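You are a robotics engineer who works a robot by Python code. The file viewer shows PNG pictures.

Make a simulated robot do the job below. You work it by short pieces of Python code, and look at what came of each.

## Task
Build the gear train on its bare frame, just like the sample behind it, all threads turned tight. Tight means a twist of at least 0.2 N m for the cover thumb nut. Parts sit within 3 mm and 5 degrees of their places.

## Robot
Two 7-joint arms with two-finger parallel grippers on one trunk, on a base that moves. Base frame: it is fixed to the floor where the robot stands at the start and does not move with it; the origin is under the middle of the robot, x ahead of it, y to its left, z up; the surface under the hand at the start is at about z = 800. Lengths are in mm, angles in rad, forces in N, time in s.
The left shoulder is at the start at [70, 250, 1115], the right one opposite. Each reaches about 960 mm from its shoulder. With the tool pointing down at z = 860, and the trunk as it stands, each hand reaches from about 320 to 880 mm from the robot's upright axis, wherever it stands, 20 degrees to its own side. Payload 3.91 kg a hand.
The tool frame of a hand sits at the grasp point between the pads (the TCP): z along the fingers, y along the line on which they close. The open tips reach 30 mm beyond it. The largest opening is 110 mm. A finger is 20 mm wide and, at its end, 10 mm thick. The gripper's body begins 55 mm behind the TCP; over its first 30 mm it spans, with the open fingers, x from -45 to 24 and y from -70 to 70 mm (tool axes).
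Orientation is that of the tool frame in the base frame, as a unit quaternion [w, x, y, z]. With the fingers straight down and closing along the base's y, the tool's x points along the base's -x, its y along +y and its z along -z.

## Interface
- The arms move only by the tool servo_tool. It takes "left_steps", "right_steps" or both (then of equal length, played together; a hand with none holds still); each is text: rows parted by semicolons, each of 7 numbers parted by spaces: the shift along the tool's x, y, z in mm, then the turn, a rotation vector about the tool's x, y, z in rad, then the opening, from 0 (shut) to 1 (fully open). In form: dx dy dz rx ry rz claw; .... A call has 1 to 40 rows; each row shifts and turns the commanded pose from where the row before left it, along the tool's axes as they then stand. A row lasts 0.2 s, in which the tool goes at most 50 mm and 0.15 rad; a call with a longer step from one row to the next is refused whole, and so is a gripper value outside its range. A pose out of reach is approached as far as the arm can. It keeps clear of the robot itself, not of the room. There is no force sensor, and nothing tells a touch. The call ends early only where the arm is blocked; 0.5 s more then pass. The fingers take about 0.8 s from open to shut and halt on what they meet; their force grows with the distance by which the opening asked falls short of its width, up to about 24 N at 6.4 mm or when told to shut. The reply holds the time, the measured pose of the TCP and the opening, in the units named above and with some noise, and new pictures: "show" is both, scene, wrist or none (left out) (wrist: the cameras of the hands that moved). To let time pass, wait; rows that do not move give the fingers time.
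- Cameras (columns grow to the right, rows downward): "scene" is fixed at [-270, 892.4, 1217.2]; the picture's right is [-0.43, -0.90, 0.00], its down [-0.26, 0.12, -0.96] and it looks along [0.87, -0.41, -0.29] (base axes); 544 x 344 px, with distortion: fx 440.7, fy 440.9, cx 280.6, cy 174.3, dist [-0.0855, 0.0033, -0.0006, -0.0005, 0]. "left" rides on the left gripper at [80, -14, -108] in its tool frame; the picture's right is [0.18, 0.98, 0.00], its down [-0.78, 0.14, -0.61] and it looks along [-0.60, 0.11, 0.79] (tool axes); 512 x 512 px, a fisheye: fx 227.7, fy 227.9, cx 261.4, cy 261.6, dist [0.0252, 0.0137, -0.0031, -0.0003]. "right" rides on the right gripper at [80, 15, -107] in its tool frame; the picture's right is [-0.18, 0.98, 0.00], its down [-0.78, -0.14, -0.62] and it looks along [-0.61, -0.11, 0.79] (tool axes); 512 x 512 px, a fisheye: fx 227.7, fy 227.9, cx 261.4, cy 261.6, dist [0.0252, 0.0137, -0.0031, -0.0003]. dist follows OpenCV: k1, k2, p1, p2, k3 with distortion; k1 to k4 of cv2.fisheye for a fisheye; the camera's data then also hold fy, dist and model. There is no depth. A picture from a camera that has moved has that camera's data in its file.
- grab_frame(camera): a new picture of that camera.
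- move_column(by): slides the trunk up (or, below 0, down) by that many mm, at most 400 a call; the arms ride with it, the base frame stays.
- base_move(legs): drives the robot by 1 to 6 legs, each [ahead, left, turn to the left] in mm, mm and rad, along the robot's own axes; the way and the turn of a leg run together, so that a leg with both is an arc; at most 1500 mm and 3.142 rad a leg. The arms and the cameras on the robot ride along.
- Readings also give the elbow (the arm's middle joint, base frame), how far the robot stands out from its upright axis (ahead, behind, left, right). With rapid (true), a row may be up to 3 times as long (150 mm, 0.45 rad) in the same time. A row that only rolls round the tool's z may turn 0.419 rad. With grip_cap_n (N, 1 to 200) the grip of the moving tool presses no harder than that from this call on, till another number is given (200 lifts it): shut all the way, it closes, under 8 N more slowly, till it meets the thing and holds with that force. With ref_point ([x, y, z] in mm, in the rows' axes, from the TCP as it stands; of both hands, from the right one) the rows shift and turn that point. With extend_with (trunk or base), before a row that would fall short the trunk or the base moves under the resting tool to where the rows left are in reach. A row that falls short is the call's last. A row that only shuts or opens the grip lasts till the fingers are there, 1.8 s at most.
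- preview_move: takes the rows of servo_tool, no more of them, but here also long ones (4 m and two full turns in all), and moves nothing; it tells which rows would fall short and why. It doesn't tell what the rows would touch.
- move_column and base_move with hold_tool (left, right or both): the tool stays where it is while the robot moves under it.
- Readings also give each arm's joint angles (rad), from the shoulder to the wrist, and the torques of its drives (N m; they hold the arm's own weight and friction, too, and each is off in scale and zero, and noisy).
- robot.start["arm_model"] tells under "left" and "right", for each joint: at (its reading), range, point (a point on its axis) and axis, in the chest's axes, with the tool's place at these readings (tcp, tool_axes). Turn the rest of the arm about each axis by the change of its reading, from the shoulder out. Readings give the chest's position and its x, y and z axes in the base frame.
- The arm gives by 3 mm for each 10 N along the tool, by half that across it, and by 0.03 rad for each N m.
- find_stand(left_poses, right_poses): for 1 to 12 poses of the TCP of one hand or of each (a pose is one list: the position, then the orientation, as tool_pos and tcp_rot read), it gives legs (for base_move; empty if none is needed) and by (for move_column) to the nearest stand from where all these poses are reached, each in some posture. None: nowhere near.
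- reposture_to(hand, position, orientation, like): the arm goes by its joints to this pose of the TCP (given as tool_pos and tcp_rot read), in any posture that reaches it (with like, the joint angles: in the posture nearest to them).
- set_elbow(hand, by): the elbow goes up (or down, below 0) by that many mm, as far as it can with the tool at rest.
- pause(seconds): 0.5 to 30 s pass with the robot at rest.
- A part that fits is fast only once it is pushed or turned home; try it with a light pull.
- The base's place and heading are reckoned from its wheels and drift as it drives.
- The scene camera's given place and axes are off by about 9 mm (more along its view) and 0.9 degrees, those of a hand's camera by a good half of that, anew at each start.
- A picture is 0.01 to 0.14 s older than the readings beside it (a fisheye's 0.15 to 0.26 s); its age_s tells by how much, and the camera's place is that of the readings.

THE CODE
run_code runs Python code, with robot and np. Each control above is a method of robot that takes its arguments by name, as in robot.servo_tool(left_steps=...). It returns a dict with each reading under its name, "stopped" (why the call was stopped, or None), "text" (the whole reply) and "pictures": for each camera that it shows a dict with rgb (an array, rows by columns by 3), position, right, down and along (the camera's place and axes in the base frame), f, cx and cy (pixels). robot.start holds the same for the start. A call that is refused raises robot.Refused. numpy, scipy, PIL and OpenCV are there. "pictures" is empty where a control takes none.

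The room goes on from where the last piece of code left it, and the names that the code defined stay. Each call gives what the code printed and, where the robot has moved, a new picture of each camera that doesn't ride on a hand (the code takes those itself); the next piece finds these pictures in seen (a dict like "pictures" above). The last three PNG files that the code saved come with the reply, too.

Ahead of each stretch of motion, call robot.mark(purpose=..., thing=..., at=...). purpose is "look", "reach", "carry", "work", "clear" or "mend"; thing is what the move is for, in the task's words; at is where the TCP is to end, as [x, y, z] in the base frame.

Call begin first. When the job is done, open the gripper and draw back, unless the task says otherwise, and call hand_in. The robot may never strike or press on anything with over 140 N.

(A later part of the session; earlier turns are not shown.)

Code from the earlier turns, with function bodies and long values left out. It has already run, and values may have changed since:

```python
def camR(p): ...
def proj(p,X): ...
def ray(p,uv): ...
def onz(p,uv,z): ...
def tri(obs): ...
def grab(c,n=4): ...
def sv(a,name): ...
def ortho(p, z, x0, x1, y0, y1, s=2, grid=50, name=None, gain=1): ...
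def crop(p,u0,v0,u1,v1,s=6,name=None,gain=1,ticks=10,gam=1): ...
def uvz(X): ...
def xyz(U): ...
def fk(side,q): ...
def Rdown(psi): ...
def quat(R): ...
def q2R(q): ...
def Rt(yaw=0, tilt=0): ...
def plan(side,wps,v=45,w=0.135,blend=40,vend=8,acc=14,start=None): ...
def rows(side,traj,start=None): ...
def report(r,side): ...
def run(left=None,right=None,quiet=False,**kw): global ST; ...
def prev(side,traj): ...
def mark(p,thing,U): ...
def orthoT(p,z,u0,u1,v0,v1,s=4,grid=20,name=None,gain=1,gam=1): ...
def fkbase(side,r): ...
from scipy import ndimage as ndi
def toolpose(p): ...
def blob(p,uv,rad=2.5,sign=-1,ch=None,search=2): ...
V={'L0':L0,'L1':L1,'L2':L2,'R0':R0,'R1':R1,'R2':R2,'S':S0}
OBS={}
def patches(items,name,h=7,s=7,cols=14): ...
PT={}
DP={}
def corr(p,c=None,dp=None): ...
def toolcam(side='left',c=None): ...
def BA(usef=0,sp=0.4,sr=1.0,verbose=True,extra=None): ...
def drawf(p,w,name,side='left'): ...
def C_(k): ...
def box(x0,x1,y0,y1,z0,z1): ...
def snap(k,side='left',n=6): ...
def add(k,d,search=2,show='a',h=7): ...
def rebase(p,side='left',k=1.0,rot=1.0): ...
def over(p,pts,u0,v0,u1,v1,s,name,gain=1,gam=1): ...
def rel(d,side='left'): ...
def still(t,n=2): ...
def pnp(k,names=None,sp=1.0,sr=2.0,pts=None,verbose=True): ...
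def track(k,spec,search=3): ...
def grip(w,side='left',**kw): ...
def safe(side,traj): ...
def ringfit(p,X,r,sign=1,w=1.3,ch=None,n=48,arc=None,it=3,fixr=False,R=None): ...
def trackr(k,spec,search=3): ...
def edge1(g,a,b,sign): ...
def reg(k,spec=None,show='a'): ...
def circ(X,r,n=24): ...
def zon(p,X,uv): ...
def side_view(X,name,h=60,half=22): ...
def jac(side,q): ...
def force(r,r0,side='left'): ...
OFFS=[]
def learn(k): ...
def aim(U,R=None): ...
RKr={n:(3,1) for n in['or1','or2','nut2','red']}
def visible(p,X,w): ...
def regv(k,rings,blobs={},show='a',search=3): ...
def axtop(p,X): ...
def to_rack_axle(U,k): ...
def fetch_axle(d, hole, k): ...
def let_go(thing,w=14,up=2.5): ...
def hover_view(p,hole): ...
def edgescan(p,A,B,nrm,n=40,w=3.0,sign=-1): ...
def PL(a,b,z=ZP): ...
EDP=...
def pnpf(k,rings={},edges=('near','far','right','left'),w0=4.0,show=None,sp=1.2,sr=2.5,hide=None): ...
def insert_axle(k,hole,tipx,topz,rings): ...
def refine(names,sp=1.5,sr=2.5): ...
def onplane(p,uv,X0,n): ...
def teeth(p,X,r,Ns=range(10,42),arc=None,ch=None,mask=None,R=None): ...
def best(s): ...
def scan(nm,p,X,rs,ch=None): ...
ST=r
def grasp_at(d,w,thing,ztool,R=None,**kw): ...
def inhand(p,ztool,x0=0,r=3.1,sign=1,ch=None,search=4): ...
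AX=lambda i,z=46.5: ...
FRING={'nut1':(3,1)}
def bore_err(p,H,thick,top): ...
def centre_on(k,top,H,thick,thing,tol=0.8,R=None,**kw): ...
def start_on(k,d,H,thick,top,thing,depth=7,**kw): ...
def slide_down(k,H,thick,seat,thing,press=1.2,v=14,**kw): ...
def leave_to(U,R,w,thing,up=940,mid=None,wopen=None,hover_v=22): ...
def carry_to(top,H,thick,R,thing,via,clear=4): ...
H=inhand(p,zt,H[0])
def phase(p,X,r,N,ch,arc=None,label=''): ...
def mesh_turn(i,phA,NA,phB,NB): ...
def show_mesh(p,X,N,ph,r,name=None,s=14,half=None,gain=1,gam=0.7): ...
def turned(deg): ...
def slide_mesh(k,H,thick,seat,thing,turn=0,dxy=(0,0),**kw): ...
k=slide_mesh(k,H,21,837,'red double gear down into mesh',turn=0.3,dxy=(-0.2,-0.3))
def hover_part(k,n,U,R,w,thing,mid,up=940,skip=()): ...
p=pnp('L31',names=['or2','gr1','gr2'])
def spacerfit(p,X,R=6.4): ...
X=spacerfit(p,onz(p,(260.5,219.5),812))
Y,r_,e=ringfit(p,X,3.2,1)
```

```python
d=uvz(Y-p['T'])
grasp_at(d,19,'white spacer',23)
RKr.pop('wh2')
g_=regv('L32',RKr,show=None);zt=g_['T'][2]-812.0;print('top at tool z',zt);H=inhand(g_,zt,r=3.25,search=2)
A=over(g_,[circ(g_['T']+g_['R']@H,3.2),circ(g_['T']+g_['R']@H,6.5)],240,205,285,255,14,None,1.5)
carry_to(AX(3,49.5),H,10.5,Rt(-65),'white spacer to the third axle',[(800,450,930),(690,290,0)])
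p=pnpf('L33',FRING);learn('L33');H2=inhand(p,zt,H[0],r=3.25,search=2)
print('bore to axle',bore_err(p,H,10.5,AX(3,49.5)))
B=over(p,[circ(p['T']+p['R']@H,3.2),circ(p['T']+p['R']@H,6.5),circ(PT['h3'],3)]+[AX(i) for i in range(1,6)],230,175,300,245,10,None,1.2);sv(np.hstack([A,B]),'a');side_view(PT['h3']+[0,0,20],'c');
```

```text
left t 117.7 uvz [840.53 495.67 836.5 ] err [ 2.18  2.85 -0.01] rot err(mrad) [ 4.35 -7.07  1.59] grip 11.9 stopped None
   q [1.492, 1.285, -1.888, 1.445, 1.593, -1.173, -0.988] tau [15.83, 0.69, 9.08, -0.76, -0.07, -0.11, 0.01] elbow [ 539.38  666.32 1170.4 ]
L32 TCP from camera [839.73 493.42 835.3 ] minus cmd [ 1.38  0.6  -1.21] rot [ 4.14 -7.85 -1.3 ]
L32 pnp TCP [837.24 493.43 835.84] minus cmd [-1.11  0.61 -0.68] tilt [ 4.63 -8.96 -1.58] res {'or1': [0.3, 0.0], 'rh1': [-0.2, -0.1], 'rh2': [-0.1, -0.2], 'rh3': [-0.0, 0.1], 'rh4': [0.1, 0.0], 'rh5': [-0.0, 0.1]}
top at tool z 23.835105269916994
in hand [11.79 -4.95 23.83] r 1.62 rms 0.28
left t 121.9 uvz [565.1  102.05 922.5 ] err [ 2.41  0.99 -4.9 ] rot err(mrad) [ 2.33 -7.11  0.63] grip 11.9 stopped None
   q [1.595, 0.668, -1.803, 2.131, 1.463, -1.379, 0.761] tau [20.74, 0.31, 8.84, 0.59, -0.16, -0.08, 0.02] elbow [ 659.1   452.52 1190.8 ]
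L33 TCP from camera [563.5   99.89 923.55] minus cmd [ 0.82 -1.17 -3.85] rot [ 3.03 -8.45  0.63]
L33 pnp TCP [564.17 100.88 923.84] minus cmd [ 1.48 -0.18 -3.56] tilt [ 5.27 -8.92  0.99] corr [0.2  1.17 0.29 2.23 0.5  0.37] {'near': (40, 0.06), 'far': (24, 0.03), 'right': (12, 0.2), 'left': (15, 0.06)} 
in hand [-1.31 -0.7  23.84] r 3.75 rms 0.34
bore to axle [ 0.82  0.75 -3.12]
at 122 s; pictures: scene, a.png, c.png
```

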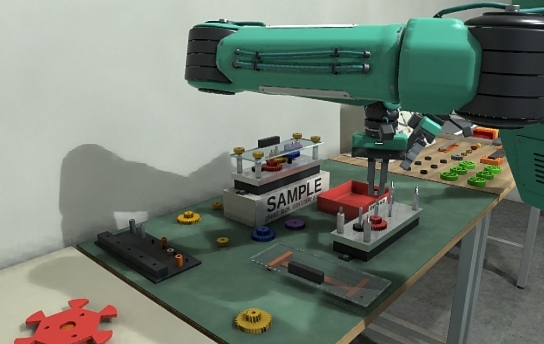

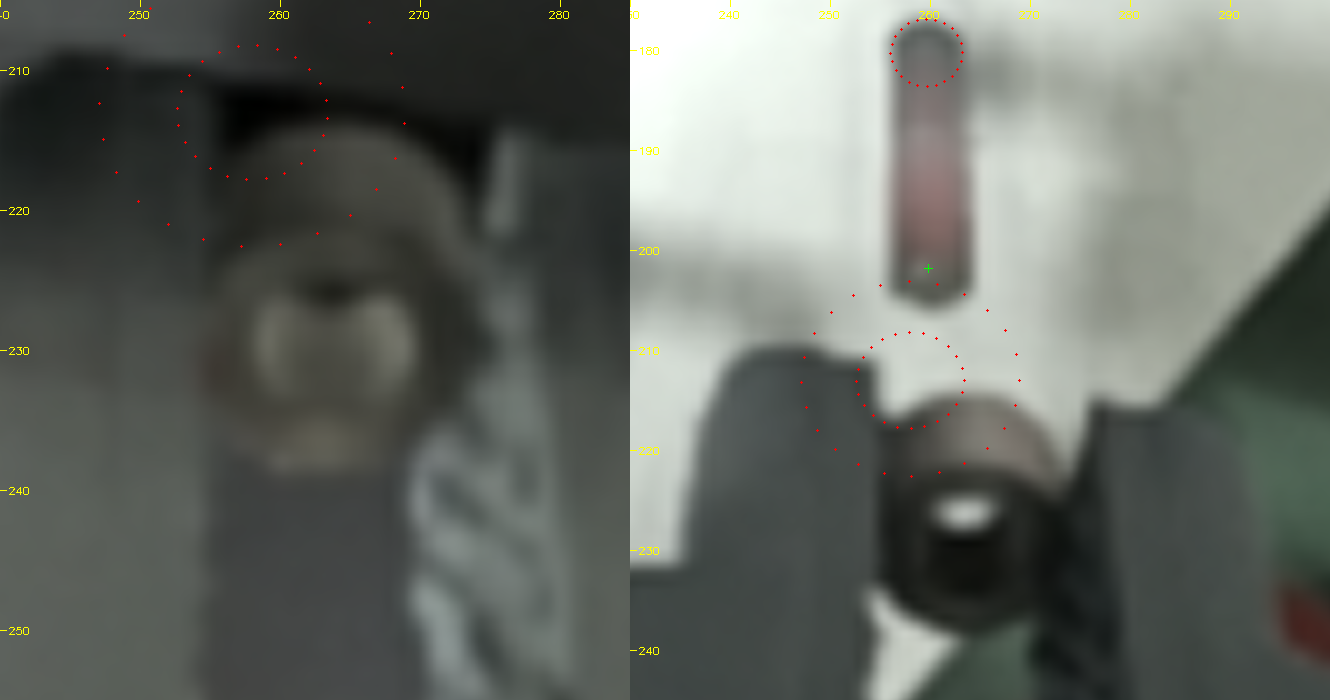

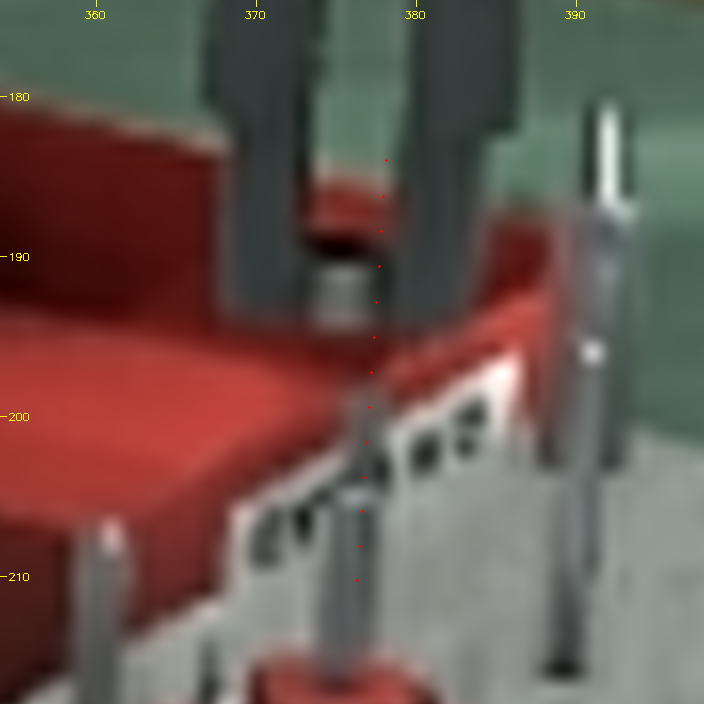

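```python
def spacer_in_hand(p,zt,L,x0=0.0,show=None):
    """x from the far rim of the top face and the near rim of the bottom face"""
    g=p['rgb'];out=[]
    for z,sg in((zt,-1),(zt+L,1)):
        es=[]
        for y in(-1.0,0.4,1.8):
            xs=np.arange(x0+sg*6.4-3.5,x0+sg*6.4+3.5,0.05);uv=proj(p,p['T']+np.c_[xs,0*xs+y,0*xs+z]@p['R'].T)
            pr=np.stack([ndi.map_coordinates(g[...,c],[uv[:,1],uv[:,0]],order=3) for c in range(3)]);dd=np.linalg.norm(ndi.gaussian_filter1d(pr,5,axis=1,order=1,mode='nearest'),axis=0)
            es.append(xs[dd.argmax()]-sg*np.sqrt(6.5**2-(y-0.4)**2))
        out.append(np.median(es))
    print('x from top far rim %.2f, from bottom near rim %.2f'%tuple(out));return np.array([np.mean(out),0.45,zt])
H=spacer_in_hand(p,zt,10.5)
Xb=onplane(p,(263.5,229.8),p['T']+p['R']@[0,0,zt],p['R'][:,2]);print(p['R'].T@(Xb-p['T']),H)
over(p,[circ(p['T']+p['R']@H,3.25),circ(p['T']+p['R']@H,6.5),circ(p['T']+p['R']@(H+[0,0,10.5]),6.5)],245,205,285,245,18,'a',2.2,0.8);
```

```text
x from top far rim 1.05, from bottom near rim 0.10
[ 0.95  0.41 23.84] [ 0.58  0.45 23.84]
at 122 s; pictures: a.png
```

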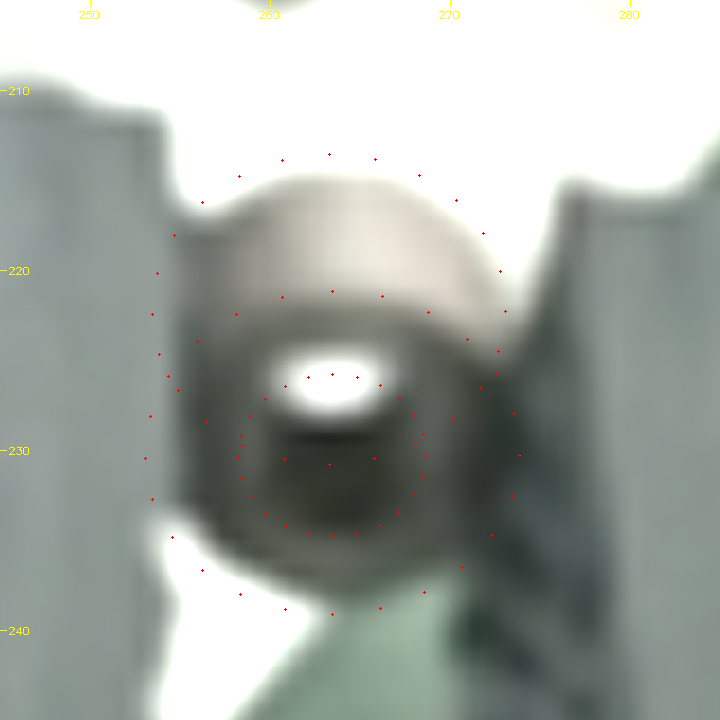

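```python
H=np.array([0.7,0.45,23.84])
k,d=centre_on('L33',AX(3,49.5),H,10,'white spacer over the third axle')
k=start_on(k,d,H,10,AX(3,49.5),'white spacer onto the third axle',depth=8);p=C_(k)
over(p,[circ(p['T']+p['R']@H,3.2)]+[AX(i) for i in range(1,6)],230,175,300,245,10,'a',1.5);
```

```text
bore to top [-8.75  8.53 -3.63]
L33c TCP from camera [556.95 108.13 922.08] minus cmd [ 3.01 -1.46 -3.2 ] rot [ 2.2  -7.86 -0.98]
L33c pnp TCP [556.94 110.08 920.89] minus cmd [ 3.    0.49 -4.38] tilt [ 4.23 -8.05  0.08] corr [-0.81  1.77 -1.19  1.92  0.67  1.07] {'near': (40, 0.1), 'far': (21, 0.07), 'right': (11, 0.19), 'left': (17, 0.02)} 
bore to top [-1.49 -0.64 -0.68]
L33cc TCP from camera [555.36 107.48 920.55] minus cmd [ 2.92 -1.47 -4.72] rot [ 2.46 -7.69 -1.95]
L33cc pnp TCP [555.94 109.4  920.51] minus cmd [ 3.5   0.45 -4.76] tilt [ 4.99 -8.8   0.55] corr [-0.27  1.99 -0.04  2.74  0.03  2.51] {'near': (40, 0.1), 'far': (23, 0.05), 'right': (11, 0.3), 'left': (17, 0.05)} 
bore to top [-0.52  0.02 -0.3 ]
L33ccs TCP from camera [554.13 109.29 913.25] minus cmd [ 2.21  0.32 -3.73] rot [ 2.99 -8.39  0.2 ]
L33ccs pnp TCP [554.93 110.55 913.06] minus cmd [ 3.01  1.58 -3.91] tilt [ 4.9  -9.25  0.65] corr [ 0.2   1.48 -0.19  2.1   0.01  0.46] {'near': (40, 0.09), 'far': (23, 0.06), 'right': (6, 0.07), 'left': (17, 0.05)} 
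force [0.18 0.15 0.83] bore to top [ 0.47 -1.13  7.15]
at 125 s; pictures: scene, a.png
```

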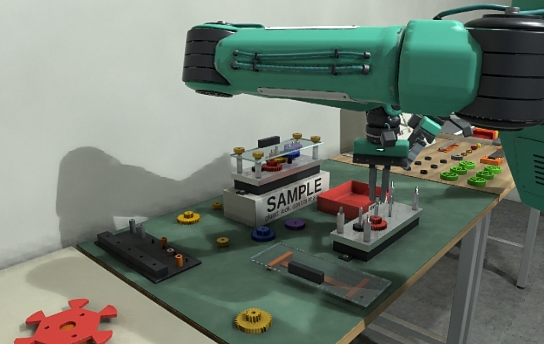

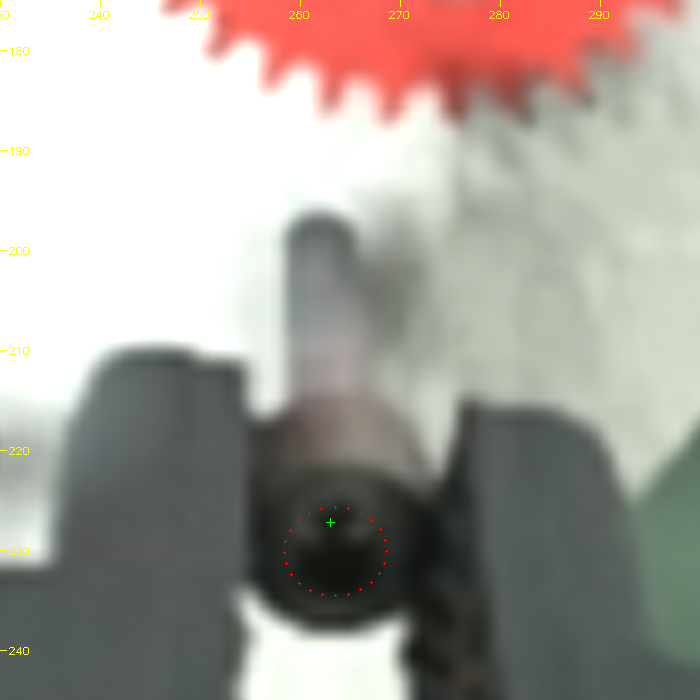

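```python
def slide_down(k,H,thick,seat,thing,press=1.0,v=14,dxy=(0,0),**kw):
    p=C_(k);r0=ST;dz=seat-(p['T']+p['R']@(np.array(H)+[0,0,thick]))[2]
    mark('work',thing,uvz(p['T'])+[0,0,dz])
    r=run(left=still(plan('left',[(rel([dxy[0],dxy[1],dz-press]),None,None)],v=v,vend=3,acc=8)),quiet=True)
    p=pnpf(k+'d',FRING,**kw);print('force',force(r,r0),'underside above seat',(p['T']+p['R']@(np.array(H)+[0,0,thick]))[2]-seat,'grip',r['left_grip_width']);return k+'d'
k=slide_down(k,H,10,837,'white spacer down the third axle',dxy=(0.3,-0.7));p=C_(k)
over(p,[circ(p['T']+p['R']@H,3.2)]+[AX(i) for i in range(1,6)],210,160,320,280,7,'c',1.3)
let_go('white spacer',w=19,up=0.8)
Sn=corr(grab('scene',6));print('yellow still at',proj(Sn,PT['yel1']))
sv(np.vstack([over(Sn,[PT[n] for n in('yel1','or1','or2','wh1','gr1','gr2','rh1','rh5','nut2','nut3','blu')],80,185,280,275,7,None),crop(Sn,260,175,460,265,7)]),'a')
```

```text
L33ccsd TCP from camera [554.48 107.66 870.85] minus cmd [ 2.25 -0.6  -2.9 ] rot [  3.35 -10.91  -0.93]
L33ccsd pnp TCP [555.03 109.15 870.56] minus cmd [ 2.81  0.89 -3.19] tilt [  3.67 -10.48   0.86] corr [-0.11  1.59 -0.29  0.11  0.52  1.8 ] {'near': (36, 0.07), 'far': (20, 0.03), 'left': (12, 0.07)} 
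force [-2.38  1.06 -0.88] underside above seat -0.28190951605370174 grip 11.9
yellow still at [188.31 212.24]
at 127 s; pictures: scene, c.png, a.png
```

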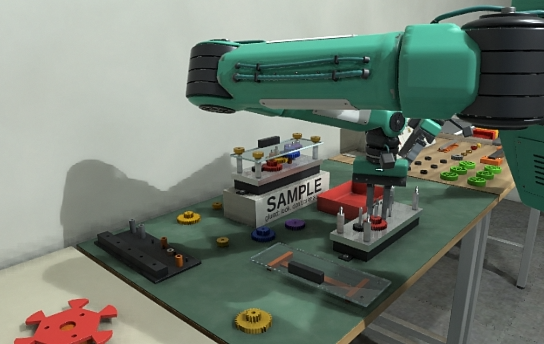

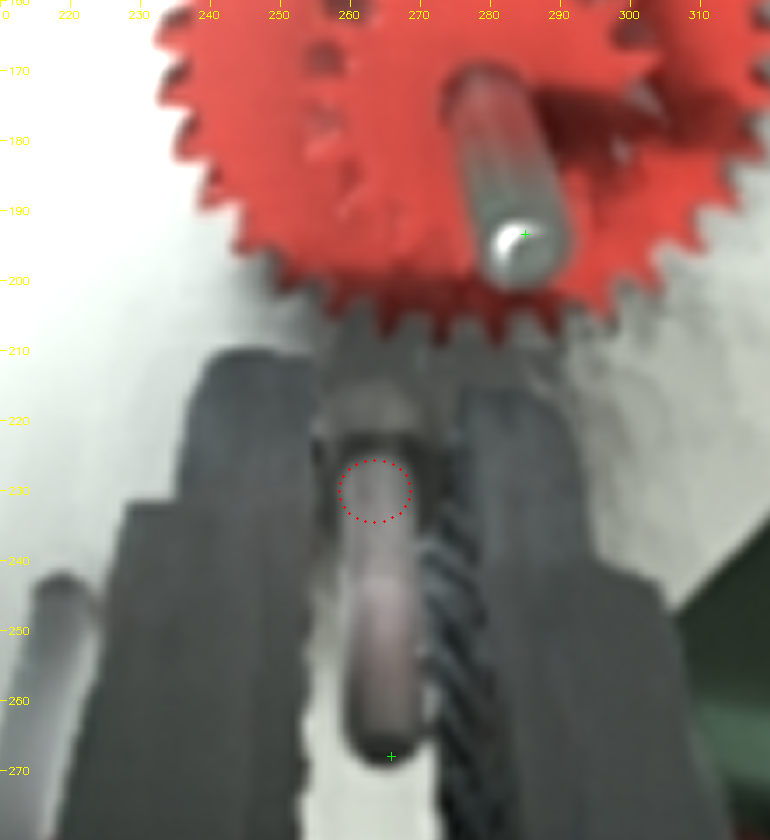

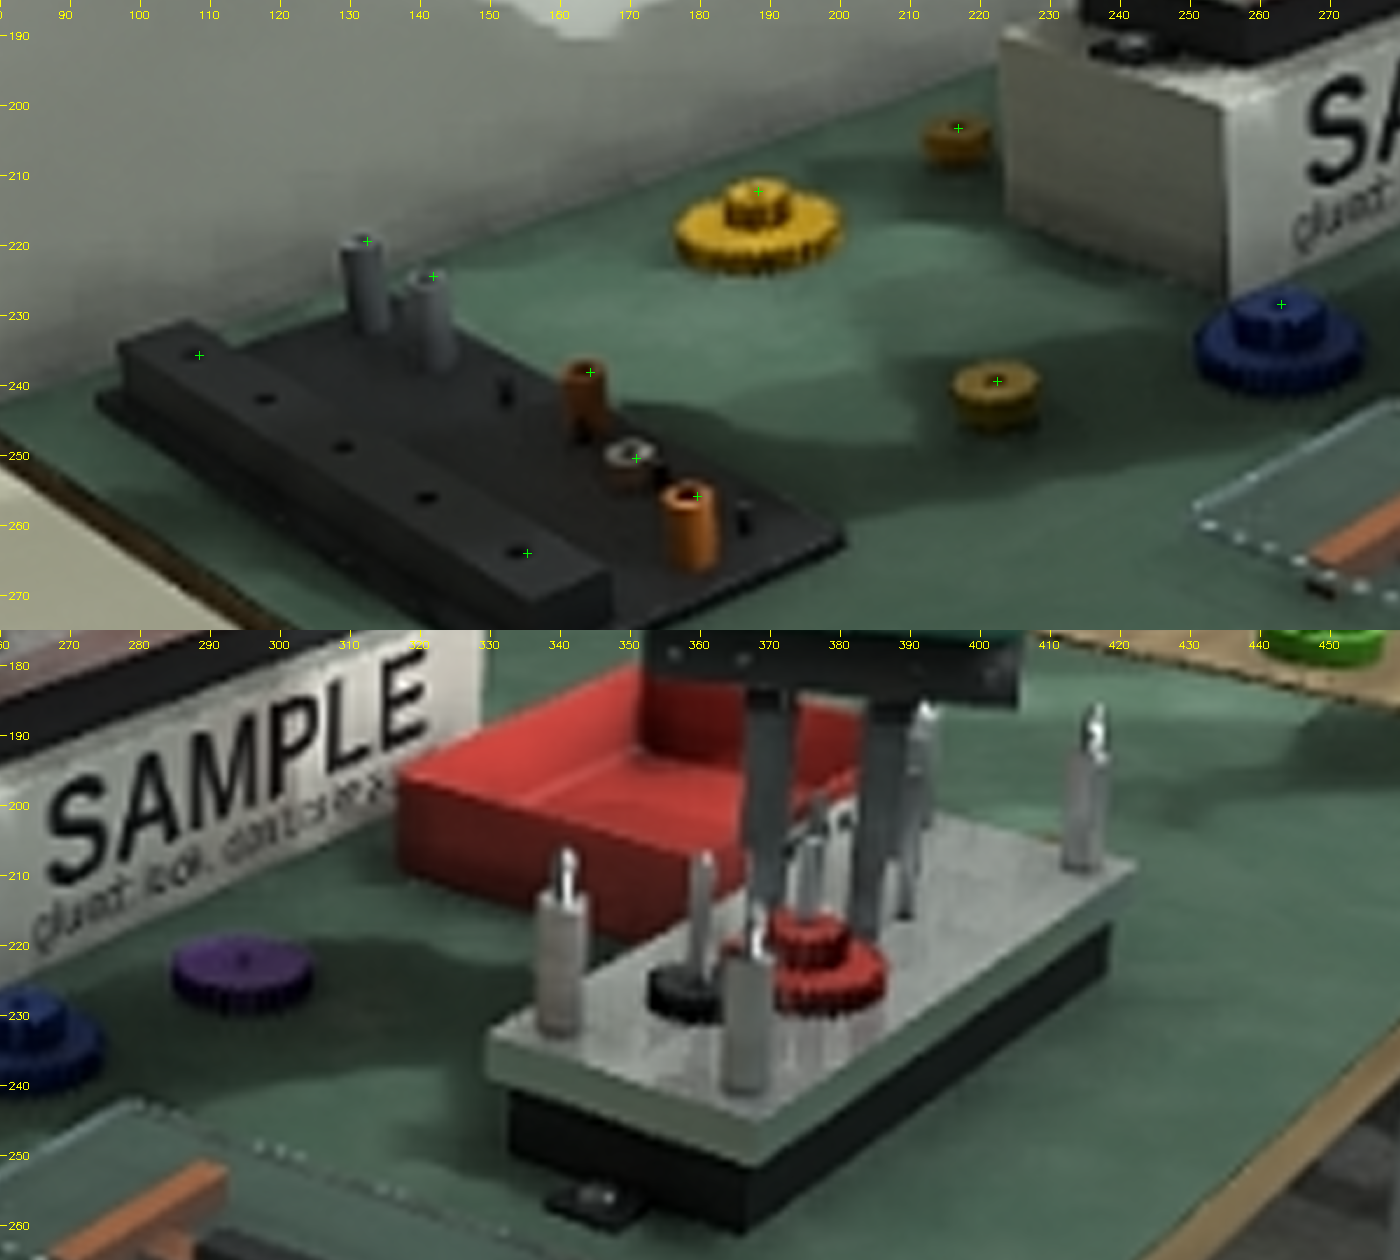

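```python
PT['yel1'][2]=817.0
U=uvz(PT['yel1'])+[0,0,43]
leave_to(U,Rt(-90),36,'yellow double gear',up=940,mid=[((700,315,945),Rt(-85),None),((860,335,925),None,None)])
p=regv('L34',{n:(3,1) for n in('yel1','nut2','nut3','blu')},search=4);learn('L34')
X=onz(p,OBS['L34','yel1'],817);d=uvz(X-p['T']);print(uvz(X),d)
over(p,[PT[m] for m in PT if m[-1]!='0'],60,10,460,310,3.4,'b',1.2)
scan('yel wheel',p,X+[0,0,-10.5],np.arange(24,31,0.5),[1,0,-1]);scan('yel pinion',p,X,np.arange(8,14,0.5),[1,0,0])
show_mesh(p,X+[0,0,-10.5],1,0,30,'c');
```

```text
left t 132.0 uvz [938.59 324.05 858.8 ] err [ 2.63  5.01 -1.78] rot err(mrad) [ 4.15 -3.94  1.5 ] grip 35.9 stopped None
   q [1.51, 0.836, -1.843, 1.059, 1.691, -1.272, -0.932] tau [26.18, 1.38, 8.47, -1.58, -0.14, -0.26, 0.0] elbow [ 639.26  517.5  1159.4 ]
L34 TCP from camera [937.1  321.53 859.47] minus cmd [ 1.14  2.49 -1.11] rot [ 2.6  -4.52 -0.82]
L34 pnp TCP [937.76 322.23 859.25] minus cmd [ 1.8   3.2  -1.33] tilt [ 2.5  -4.51 -0.61] res {'yel1': [-0.0, -0.0], 'nut2': [0.0, -0.1], 'blu': [0.0, 0.1]}
[938.55 321.66 817.  ] [  0.8   -0.57 -42.25]
yel wheel r 26.5 [(36, np.float64(15.1), 0.8), (34, np.float64(5.3), 4.8)]
yel pinion r 10.0 [(14, np.float64(12.2), 7.5), (10, np.float64(6.9), 9.3)]
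at 132 s; pictures: scene, a.png, b.png, c.png
```

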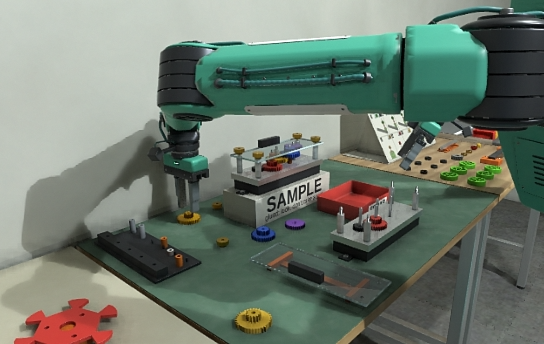

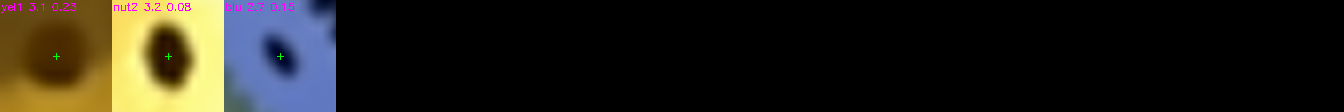

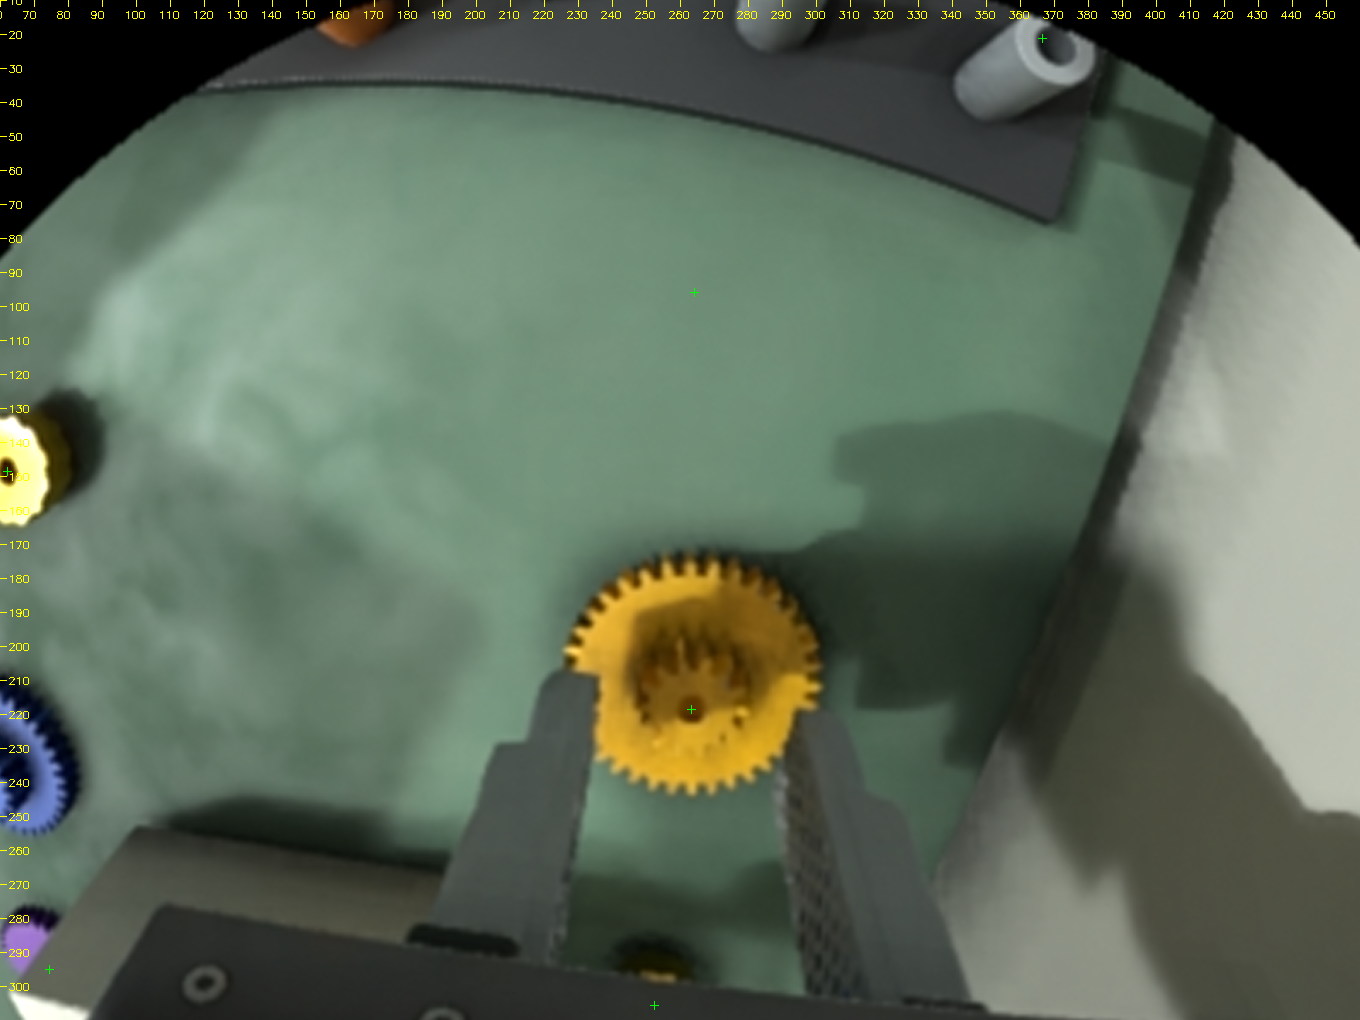

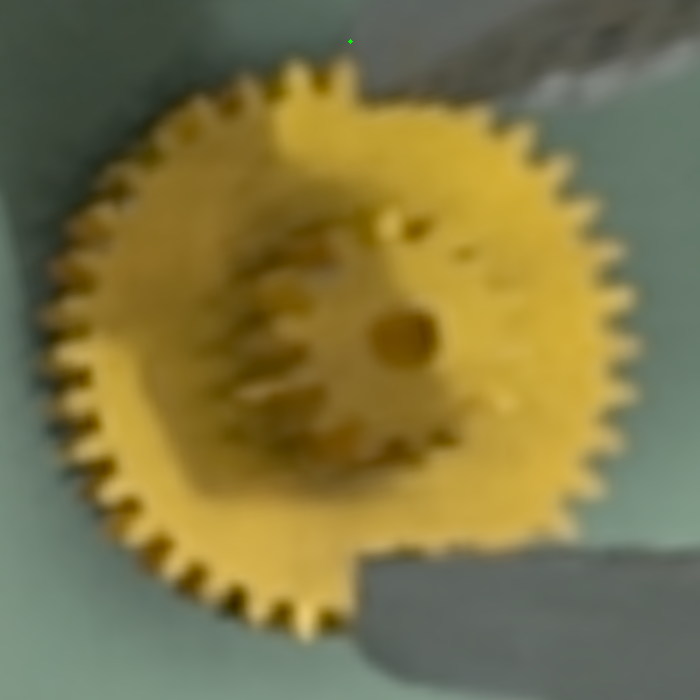

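```python
def inhand2(p,zt,x0=0.0,r=3.1):
    best_=None
    for ch,sg in((None,1),([0,1,0],1),([1,0,0],1),([0,0,1],1),(None,0)):
        X,rr,e=ringfit(p,p['T']+p['R']@np.array([x0,0.45,zt]),r,sg,ch=ch,w=1.6);t=p['R'].T@(X-p['T'])
        sc=e+abs(rr-r)+0.7*abs(t[1]-0.45)+0.1*abs(t[0]-x0)
        if best_ is None or sc<best_[0]: best_=(sc,t,rr,e)
    sc,t,rr,e=best_;ok=sc<0.9;print('in hand',t,'r %.2f rms %.2f'%(rr,e),'ok' if ok else 'DOUBTFUL')
    return t if ok else np.array([x0,0.45,zt])
grasp_at(d,31,'yellow double gear',22)
g_=regv('L35',{n:(3,1) for n in('nut2','blu')},show=None);zt=g_['T'][2]-817.0;print('top at tool z',zt);H=inhand2(g_,zt)
carry_to(AX(3,49.5),H,20.3,Rt(-90),'yellow double gear to the third axle',[(860,335,935),(710,305,0)])
p=pnpf('L36',FRING);learn('L36');H=inhand2(p,zt,H[0])
print('bore to axle',bore_err(p,H,20.3,AX(3,49.5)))
over(p,[circ(p['T']+p['R']@H,3.1)]+[AX(i) for i in range(1,6)]+[np.linspace(a,b,40) for a,b,n in EDP.values()],150,20,400,300,4.2,'a',1.2)
ph32=phase(p,AX(2,9),24,32,[1,-1,0],None,'red wheel');phA=phase(p,AX(2,19.5),12,16,[1,0,0],None,'red pinion')
GB=p['T']+p['R']@(H+[0,0,20]);phB=phase(p,GB,27,36,[1,0,-1],(55,125),'yellow');print('turn by',mesh_turn(2,phA,16,phB,36))
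sv(np.hstack([show_mesh(p,AX(2,19.5),16,phA,13),show_mesh(p,GB,36,phB,28)]),'b')
```

```text
left t 133.5 uvz [940.25 321.42 841.2 ] err [3.5  2.96 0.87] rot err(mrad) [ 8.   -6.22  0.41] grip 22.3 stopped None
   q [1.475, 0.819, -1.838, 1.035, 1.681, -1.246, -0.935] tau [25.67, 1.04, 8.56, -1.39, -0.09, -0.18, 0.03] elbow [ 640.77  511.64 1148.7 ]
L35 TCP from camera [939.11 319.65 839.95] minus cmd [ 2.36  1.19 -0.37] rot [ 5.61 -6.08  0.52]
L35 pnp TCP [938.72 320.79 839.99] minus cmd [ 1.96  2.32 -0.33] tilt [ 6.18 -6.17  0.29] res {'nut2': [-0.1, -0.0], 'blu': [0.1, -0.0]}
top at tool z 22.993462702847182
in hand [ 0.12  0.49 22.99] r 3.18 rms 0.20 ok
left t 137.8 uvz [554.63 110.66 931.7 ] err [ 1.83  1.26 -4.86] rot err(mrad) [ 5.77 -2.88  5.59] grip 22.3 stopped None
   q [1.637, 0.682, -1.822, 2.173, 1.492, -1.372, 0.349] tau [21.28, 0.19, 8.99, 1.13, 0.03, -0.24, 0.05] elbow [ 656.48  456.9  1199.5 ]
L36 TCP from camera [554.09 108.41 931.5 ] minus cmd [ 1.3  -0.99 -5.06] rot [ 4.61 -3.77  2.67]
L36 pnp TCP [553.69 110.91 932.79] minus cmd [ 0.9   1.5  -3.77] tilt [ 4.08 -3.55  4.77] corr [-1.4   2.1   1.28 -0.57 -0.02  2.1 ] {'near': (35, 0.14), 'far': (21, 0.07), 'right': (4, 0.2), 'left': (19, 0.12)} 
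in hand [ 0.21  0.5  22.99] r 3.10 rms 0.08 ok
bore to axle [ 1.56 -0.86 -3.12]
  red wheel N=32 amp 12.9 phase -3.44 (pitch 11.25)
  red pinion N=16 amp 15.9 phase 9.16 (pitch 22.50)
  yellow N=36 amp 7.6 phase 0.62 (pitch 10.00)
turn by -4.181453115036309
at 138 s; pictures: scene, a.png, b.png
```

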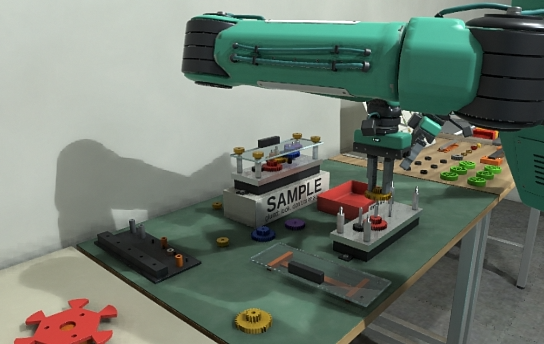

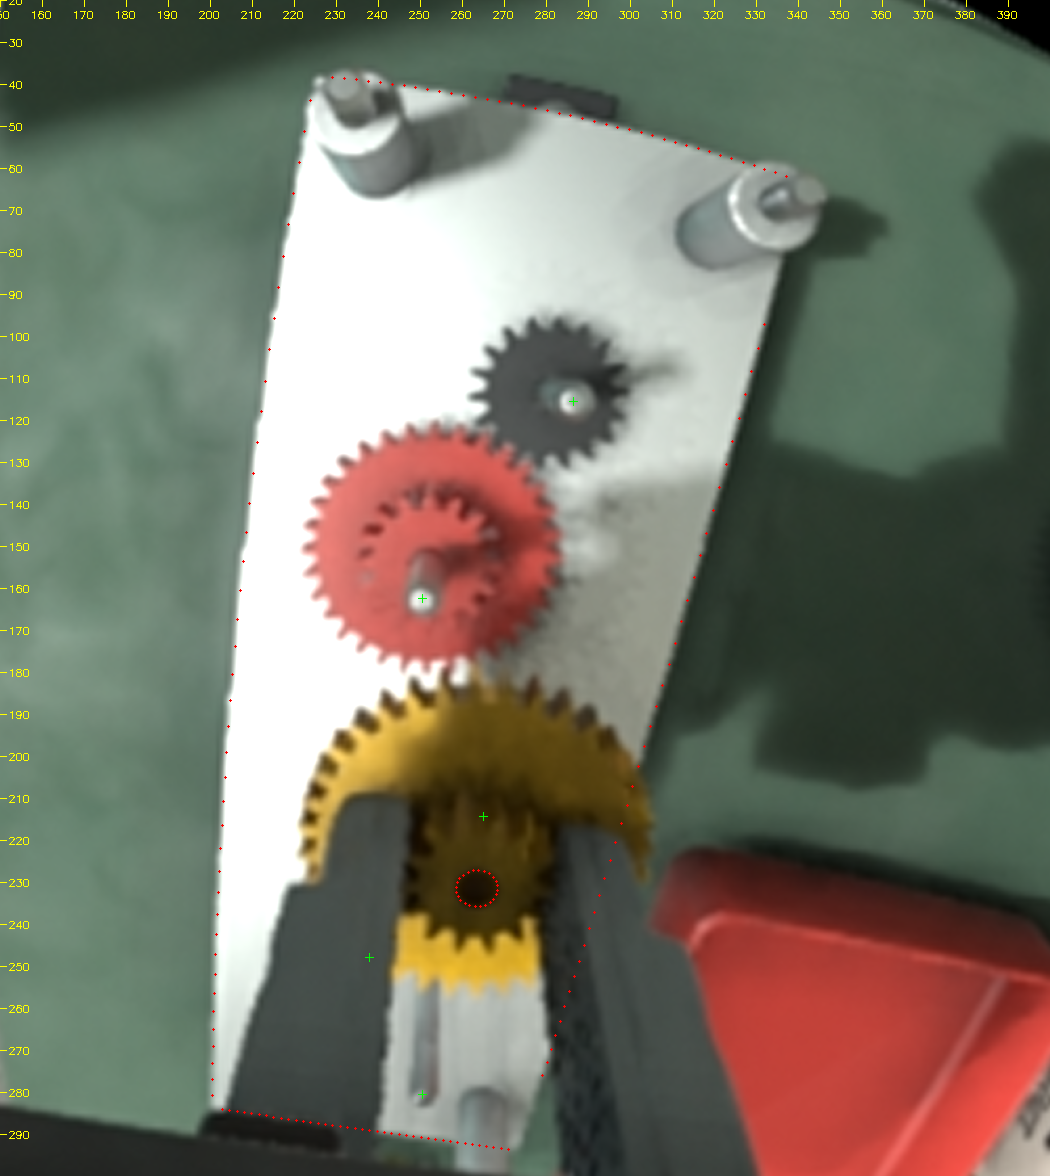

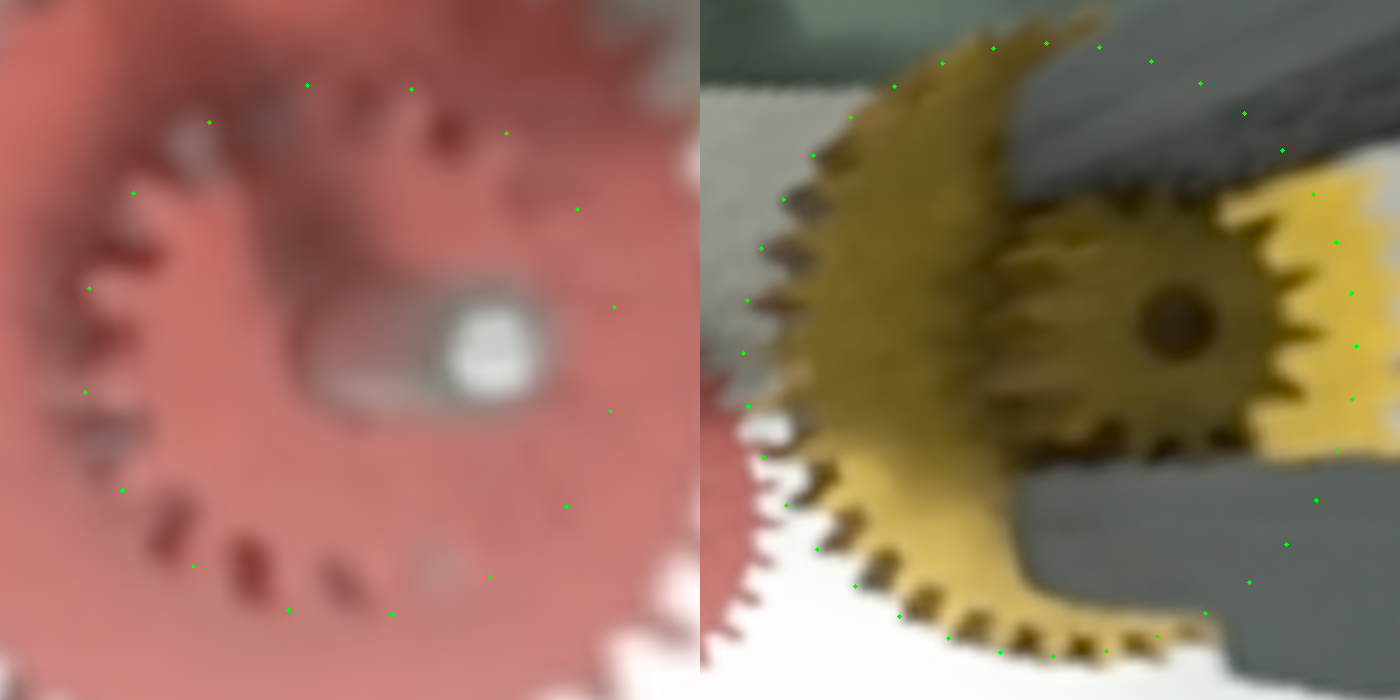

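```python
t=mesh_turn(2,8.2,16,0.7,36);print(t)
k,d=centre_on('L36',AX(3,49.5),H,20.3,'yellow double gear over the third axle',R=turned(t))
k=start_on(k,d,H,20.3,AX(3,49.5),'yellow double gear onto the third axle',depth=9);p=C_(k)
ph32=phase(p,AX(2,9),24,32,[1,-1,0],None,'red wheel');phA=phase(p,AX(2,19.5),12,16,[1,0,0],None,'red pinion')
GB=p['T']+p['R']@(H+[0,0,20]);phB=phase(p,GB,27,36,[0,0,-1],(60,120),'yellow');phase(p,GB+[0,0,9.5],27,36,[1,0,-1],(50,150),'yellow top');print('turn by',mesh_turn(2,8.2,16,phB,36))
over(p,[circ(p['T']+p['R']@H,3.1)]+[AX(i) for i in range(1,6)],200,130,330,270,7,'a',1.3);
```

```text
-3.8387512371189914
bore to top [ 1.56 -0.86 -3.12]
L36c TCP from camera [556.2  109.16 931.44] minus cmd [ 1.84  0.61 -3.5 ] rot [ 4.97 -2.86  0.25]
L36c pnp TCP [556.79 109.85 930.88] minus cmd [ 2.44  1.3  -4.06] tilt [ 4.58 -3.    1.43] corr [ 0.26  0.87 -0.56 -0.29 -0.29  1.18] {'near': (31, 0.17), 'far': (21, 0.08), 'right': (7, 0.19), 'left': (18, 0.07)} 
bore to top [-1.52  0.2  -1.21]
L36cc TCP from camera [554.86 109.78 929.31] minus cmd [ 2.03  1.03 -5.63] rot [ 5.29 -2.1   0.5 ]
L36cc pnp TCP [556.26 111.17 931.01] minus cmd [ 3.43  2.42 -3.93] tilt [ 5.11 -2.32  3.53] corr [ 0.69  1.85  1.7  -0.07 -0.28  3.03] {'near': (31, 0.2), 'far': (20, 0.1), 'right': (7, 0.22), 'left': (20, 0.12)} 
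bore to top [-0.96 -1.15 -1.34]
L36ccc TCP from camera [554.3  108.89 929.97] minus cmd [ 2.42  1.28 -4.97] rot [ 5.88 -2.93  1.93]
L36ccc pnp TCP [554.45 109.97 930.31] minus cmd [ 2.57  2.36 -4.64] tilt [ 4.13 -3.    3.29] corr [-0.31  1.05  0.34 -1.56 -0.8   1.36] {'near': (31, 0.19), 'far': (21, 0.08), 'right': (6, 0.21), 'left': (18, 0.11)} 
L36cccs TCP from camera [555.   107.48 921.82] minus cmd [ 2.3  -0.22 -3.49] rot [ 5.06 -1.38  1.03]
L36cccs pnp TCP [555.85 109.92 921.57] minus cmd [ 3.15  2.21 -3.74] tilt [ 5.44 -1.35  3.18] corr [-0.24  2.57 -0.25  0.34  0.18  2.15] {'near': (31, 0.18), 'far': (21, 0.06), 'left': (15, 0.1)} 
force [-0.14 -0.06  0.29] bore to top [-0.51  0.09  8.1 ]
  red wheel N=32 amp 13.8 phase -3.39 (pitch 11.25)
  red pinion N=16 amp 18.5 phase 9.12 (pitch 22.50)
  yellow N=36 amp 21.8 phase -2.60 (pitch 10.00)
  yellow top N=36 amp 13.1 phase -3.07 (pitch 10.00)
turn by -0.5408527024370713
at 141 s; pictures: scene, a.png
```

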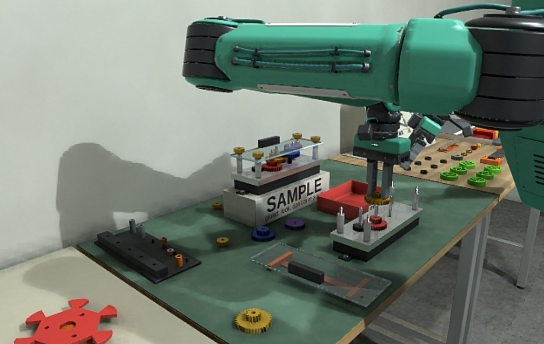

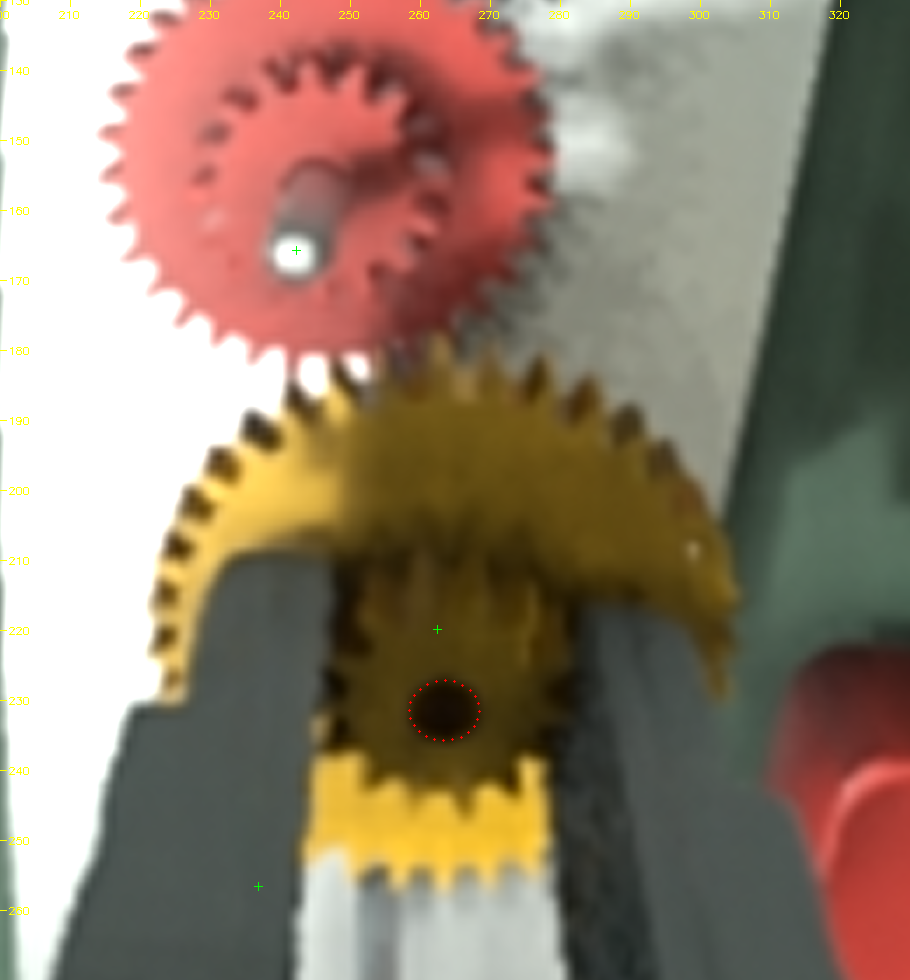

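```python
k=slide_mesh(k,H,20.3,847.3,'yellow double gear down into mesh',turn=-0.5,dxy=(-0.3,0));p=C_(k)
over(p,[circ(p['T']+p['R']@H,3.1)]+[AX(i) for i in range(1,6)],200,130,330,280,6,'a',1.3);side_view(PT['h3'],'c');
```

```text
L36cccsm TCP from camera [553.23 107.75 896.16] minus cmd [ 0.83  0.04 -4.18] rot [ 0.36 -7.81  1.9 ]
L36cccsm pnp TCP [554.78 110.07 897.36] minus cmd [ 2.38  2.36 -2.97] tilt [ 1.59 -7.65  3.67] corr [0.45 2.76 1.21 1.05 0.66 1.78] {'near': (30, 0.16), 'far': (22, 0.06), 'left': (16, 0.08)} 
force [-0.35  0.81  1.51] gap 6.771375271568559
L36cccsmd TCP from camera [554.65 108.28 887.89] minus cmd [ 2.25  0.58 -4.67] rot [-1.38 -6.92  1.6 ]
L36cccsmd pnp TCP [554.7  109.72 889.5 ] minus cmd [ 2.31  2.02 -3.06] tilt [-1.03 -6.82  3.92] corr [-0.55  1.33  1.61  0.28  0.24  2.32] {'near': (30, 0.12), 'far': (23, 0.06), 'left': (17, 0.06)} 
force [ 0.89 -0.16 -3.94] underside above seat -1.089445602978003 grip 22.3
at 143 s; pictures: scene, a.png, c.png
```

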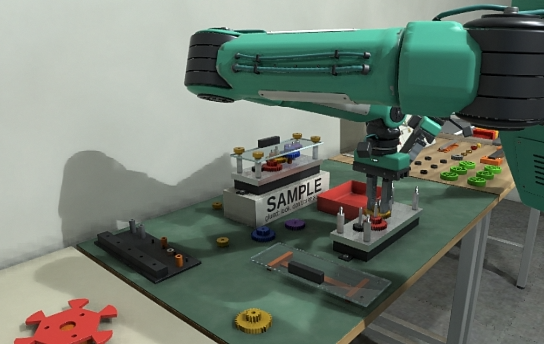

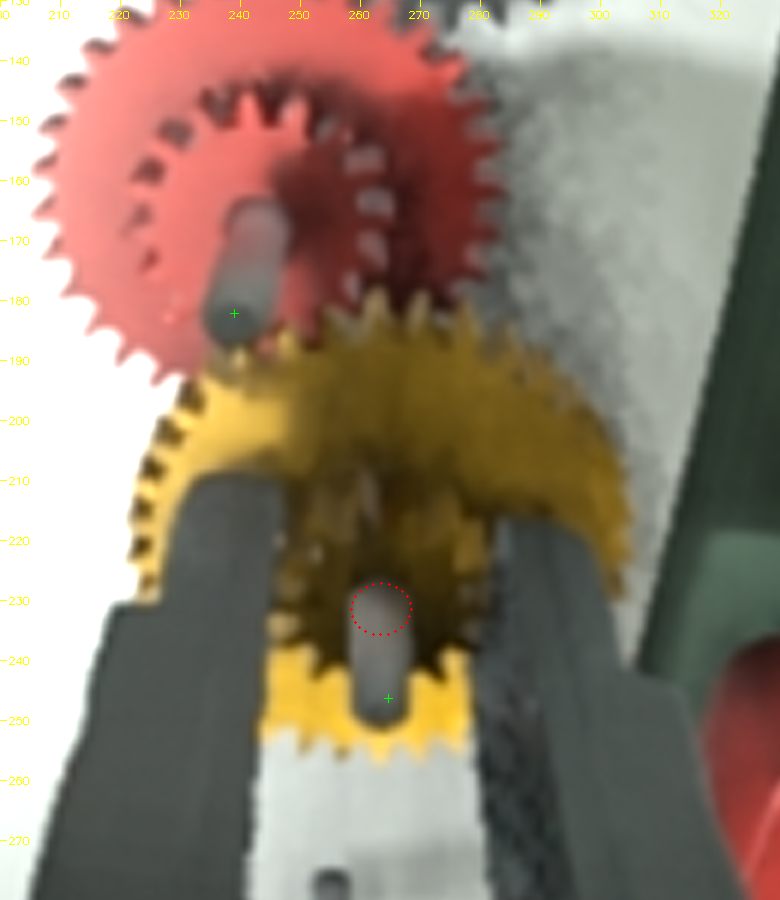

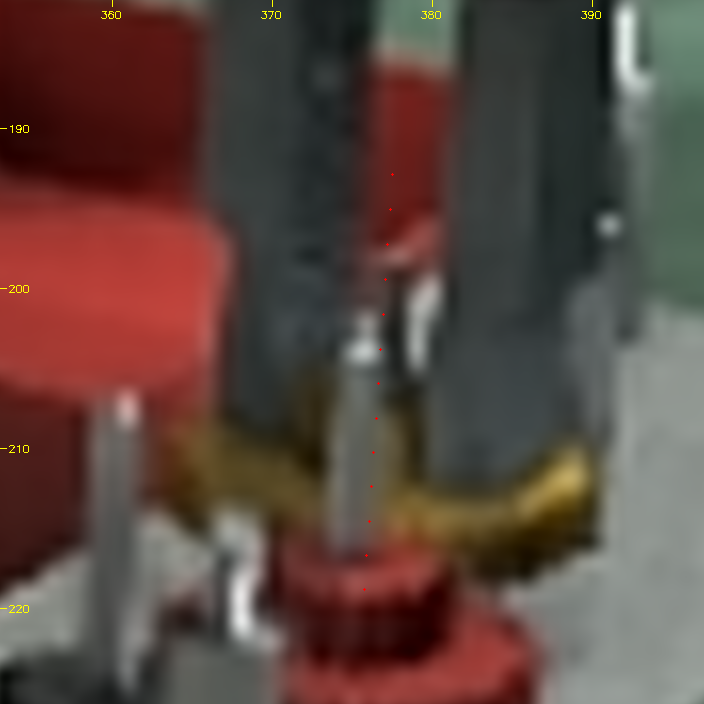

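```python
let_go('yellow double gear',w=29,up=0.8)
def findpart(p,X,R=6.45,rb=3.25,rad=7):
    """spacer top near X: search by matching the rim, then fit"""
    g=p['rgb'];gm=np.sqrt(sum(ndi.gaussian_gradient_magnitude(g[...,c],0.7)**2 for c in range(3)));gm=np.minimum(gm,25)
    az=np.arctan2(*(X-p['position'])[[1,0]]);a=az+np.radians(np.linspace(-95,95,24));a2=np.linspace(0,2*np.pi,24,endpoint=False)
    ring=np.r_[R*np.c_[np.cos(a),np.sin(a),0*a],rb*np.c_[np.cos(a2),np.sin(a2),0*a2]]
    o=np.arange(-rad,rad+.01,0.4);O=np.stack([*np.meshgrid(o,o),np.zeros((len(o),len(o)))],-1).reshape(-1,3)
    uv=proj(p,X+O[:,None,:]+ring[None]);sc=np.sqrt(ndi.map_coordinates(gm,[uv[...,1],uv[...,0]],order=1)).mean(1);Y=X+O[sc.argmax()]
    Z,r,e=ringfit(p,Y,rb,0,w=0.9);print('rim match',uvz(Y),'bore fit',uvz(Z),'r %.2f rms %.2f'%(r,e))
    return Z if np.linalg.norm(Z-Y)<0.8 and abs(r-rb)<0.35 else Y
def hover_sp(k,n,U,R,w,thing,mid,up=940):
    leave_to(U,R,w,thing,up=up,mid=mid)
    snap(k);r=ST;DP[k]=np.r_[0.5*(np.array(r['left_tool_pos'])-corr(V[k])['T']),0,0,0];p=C_(k)
    X=findpart(p,PT[n]);d=uvz(X-p['T']);print(n,uvz(X),'rel',d,'moved',uvz(X-PT[n]))
    over(p,[circ(X,6.45),circ(X,3.25)],170,130,350,290,6,'b',1.3);return p,X,d
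PT['or1']=PT['or1']+xyz([2.8,0.3,0])
p,X,d=hover_sp('L37','or1',uvz(PT['or1'])+[0,-5,43],Rt(-90),24,'orange spacer',[((650,300,945),None,None)])
```

```text
left t 148.6 uvz [768.43 474.9  866.2 ] err [ 3.15  1.91 -0.75] rot err(mrad) [ 1.61 -3.85  3.74] grip 24.6 stopped None
   q [1.611, 1.421, -1.95, 1.749, 1.511, -1.232, -0.805] tau [13.18, -1.2, 9.83, 0.37, -0.19, -0.21, 0.07] elbow [ 497.47  703.11 1183.2 ]
L37 TCP from camera [767.67 473.89 865.87] minus cmd [ 2.4   0.9  -1.08] rot [ 0.28 -7.96  2.22]
rim match [767.06 479.04 822.8 ] bore fit [767.01 479.02 822.8 ] r 3.21 rms 0.17
or1 [767.01 479.02 822.8 ] rel [ -1.04   4.63 -43.23] moved [-0.67  0.05  0.  ]
at 149 s; pictures: scene, b.png
```

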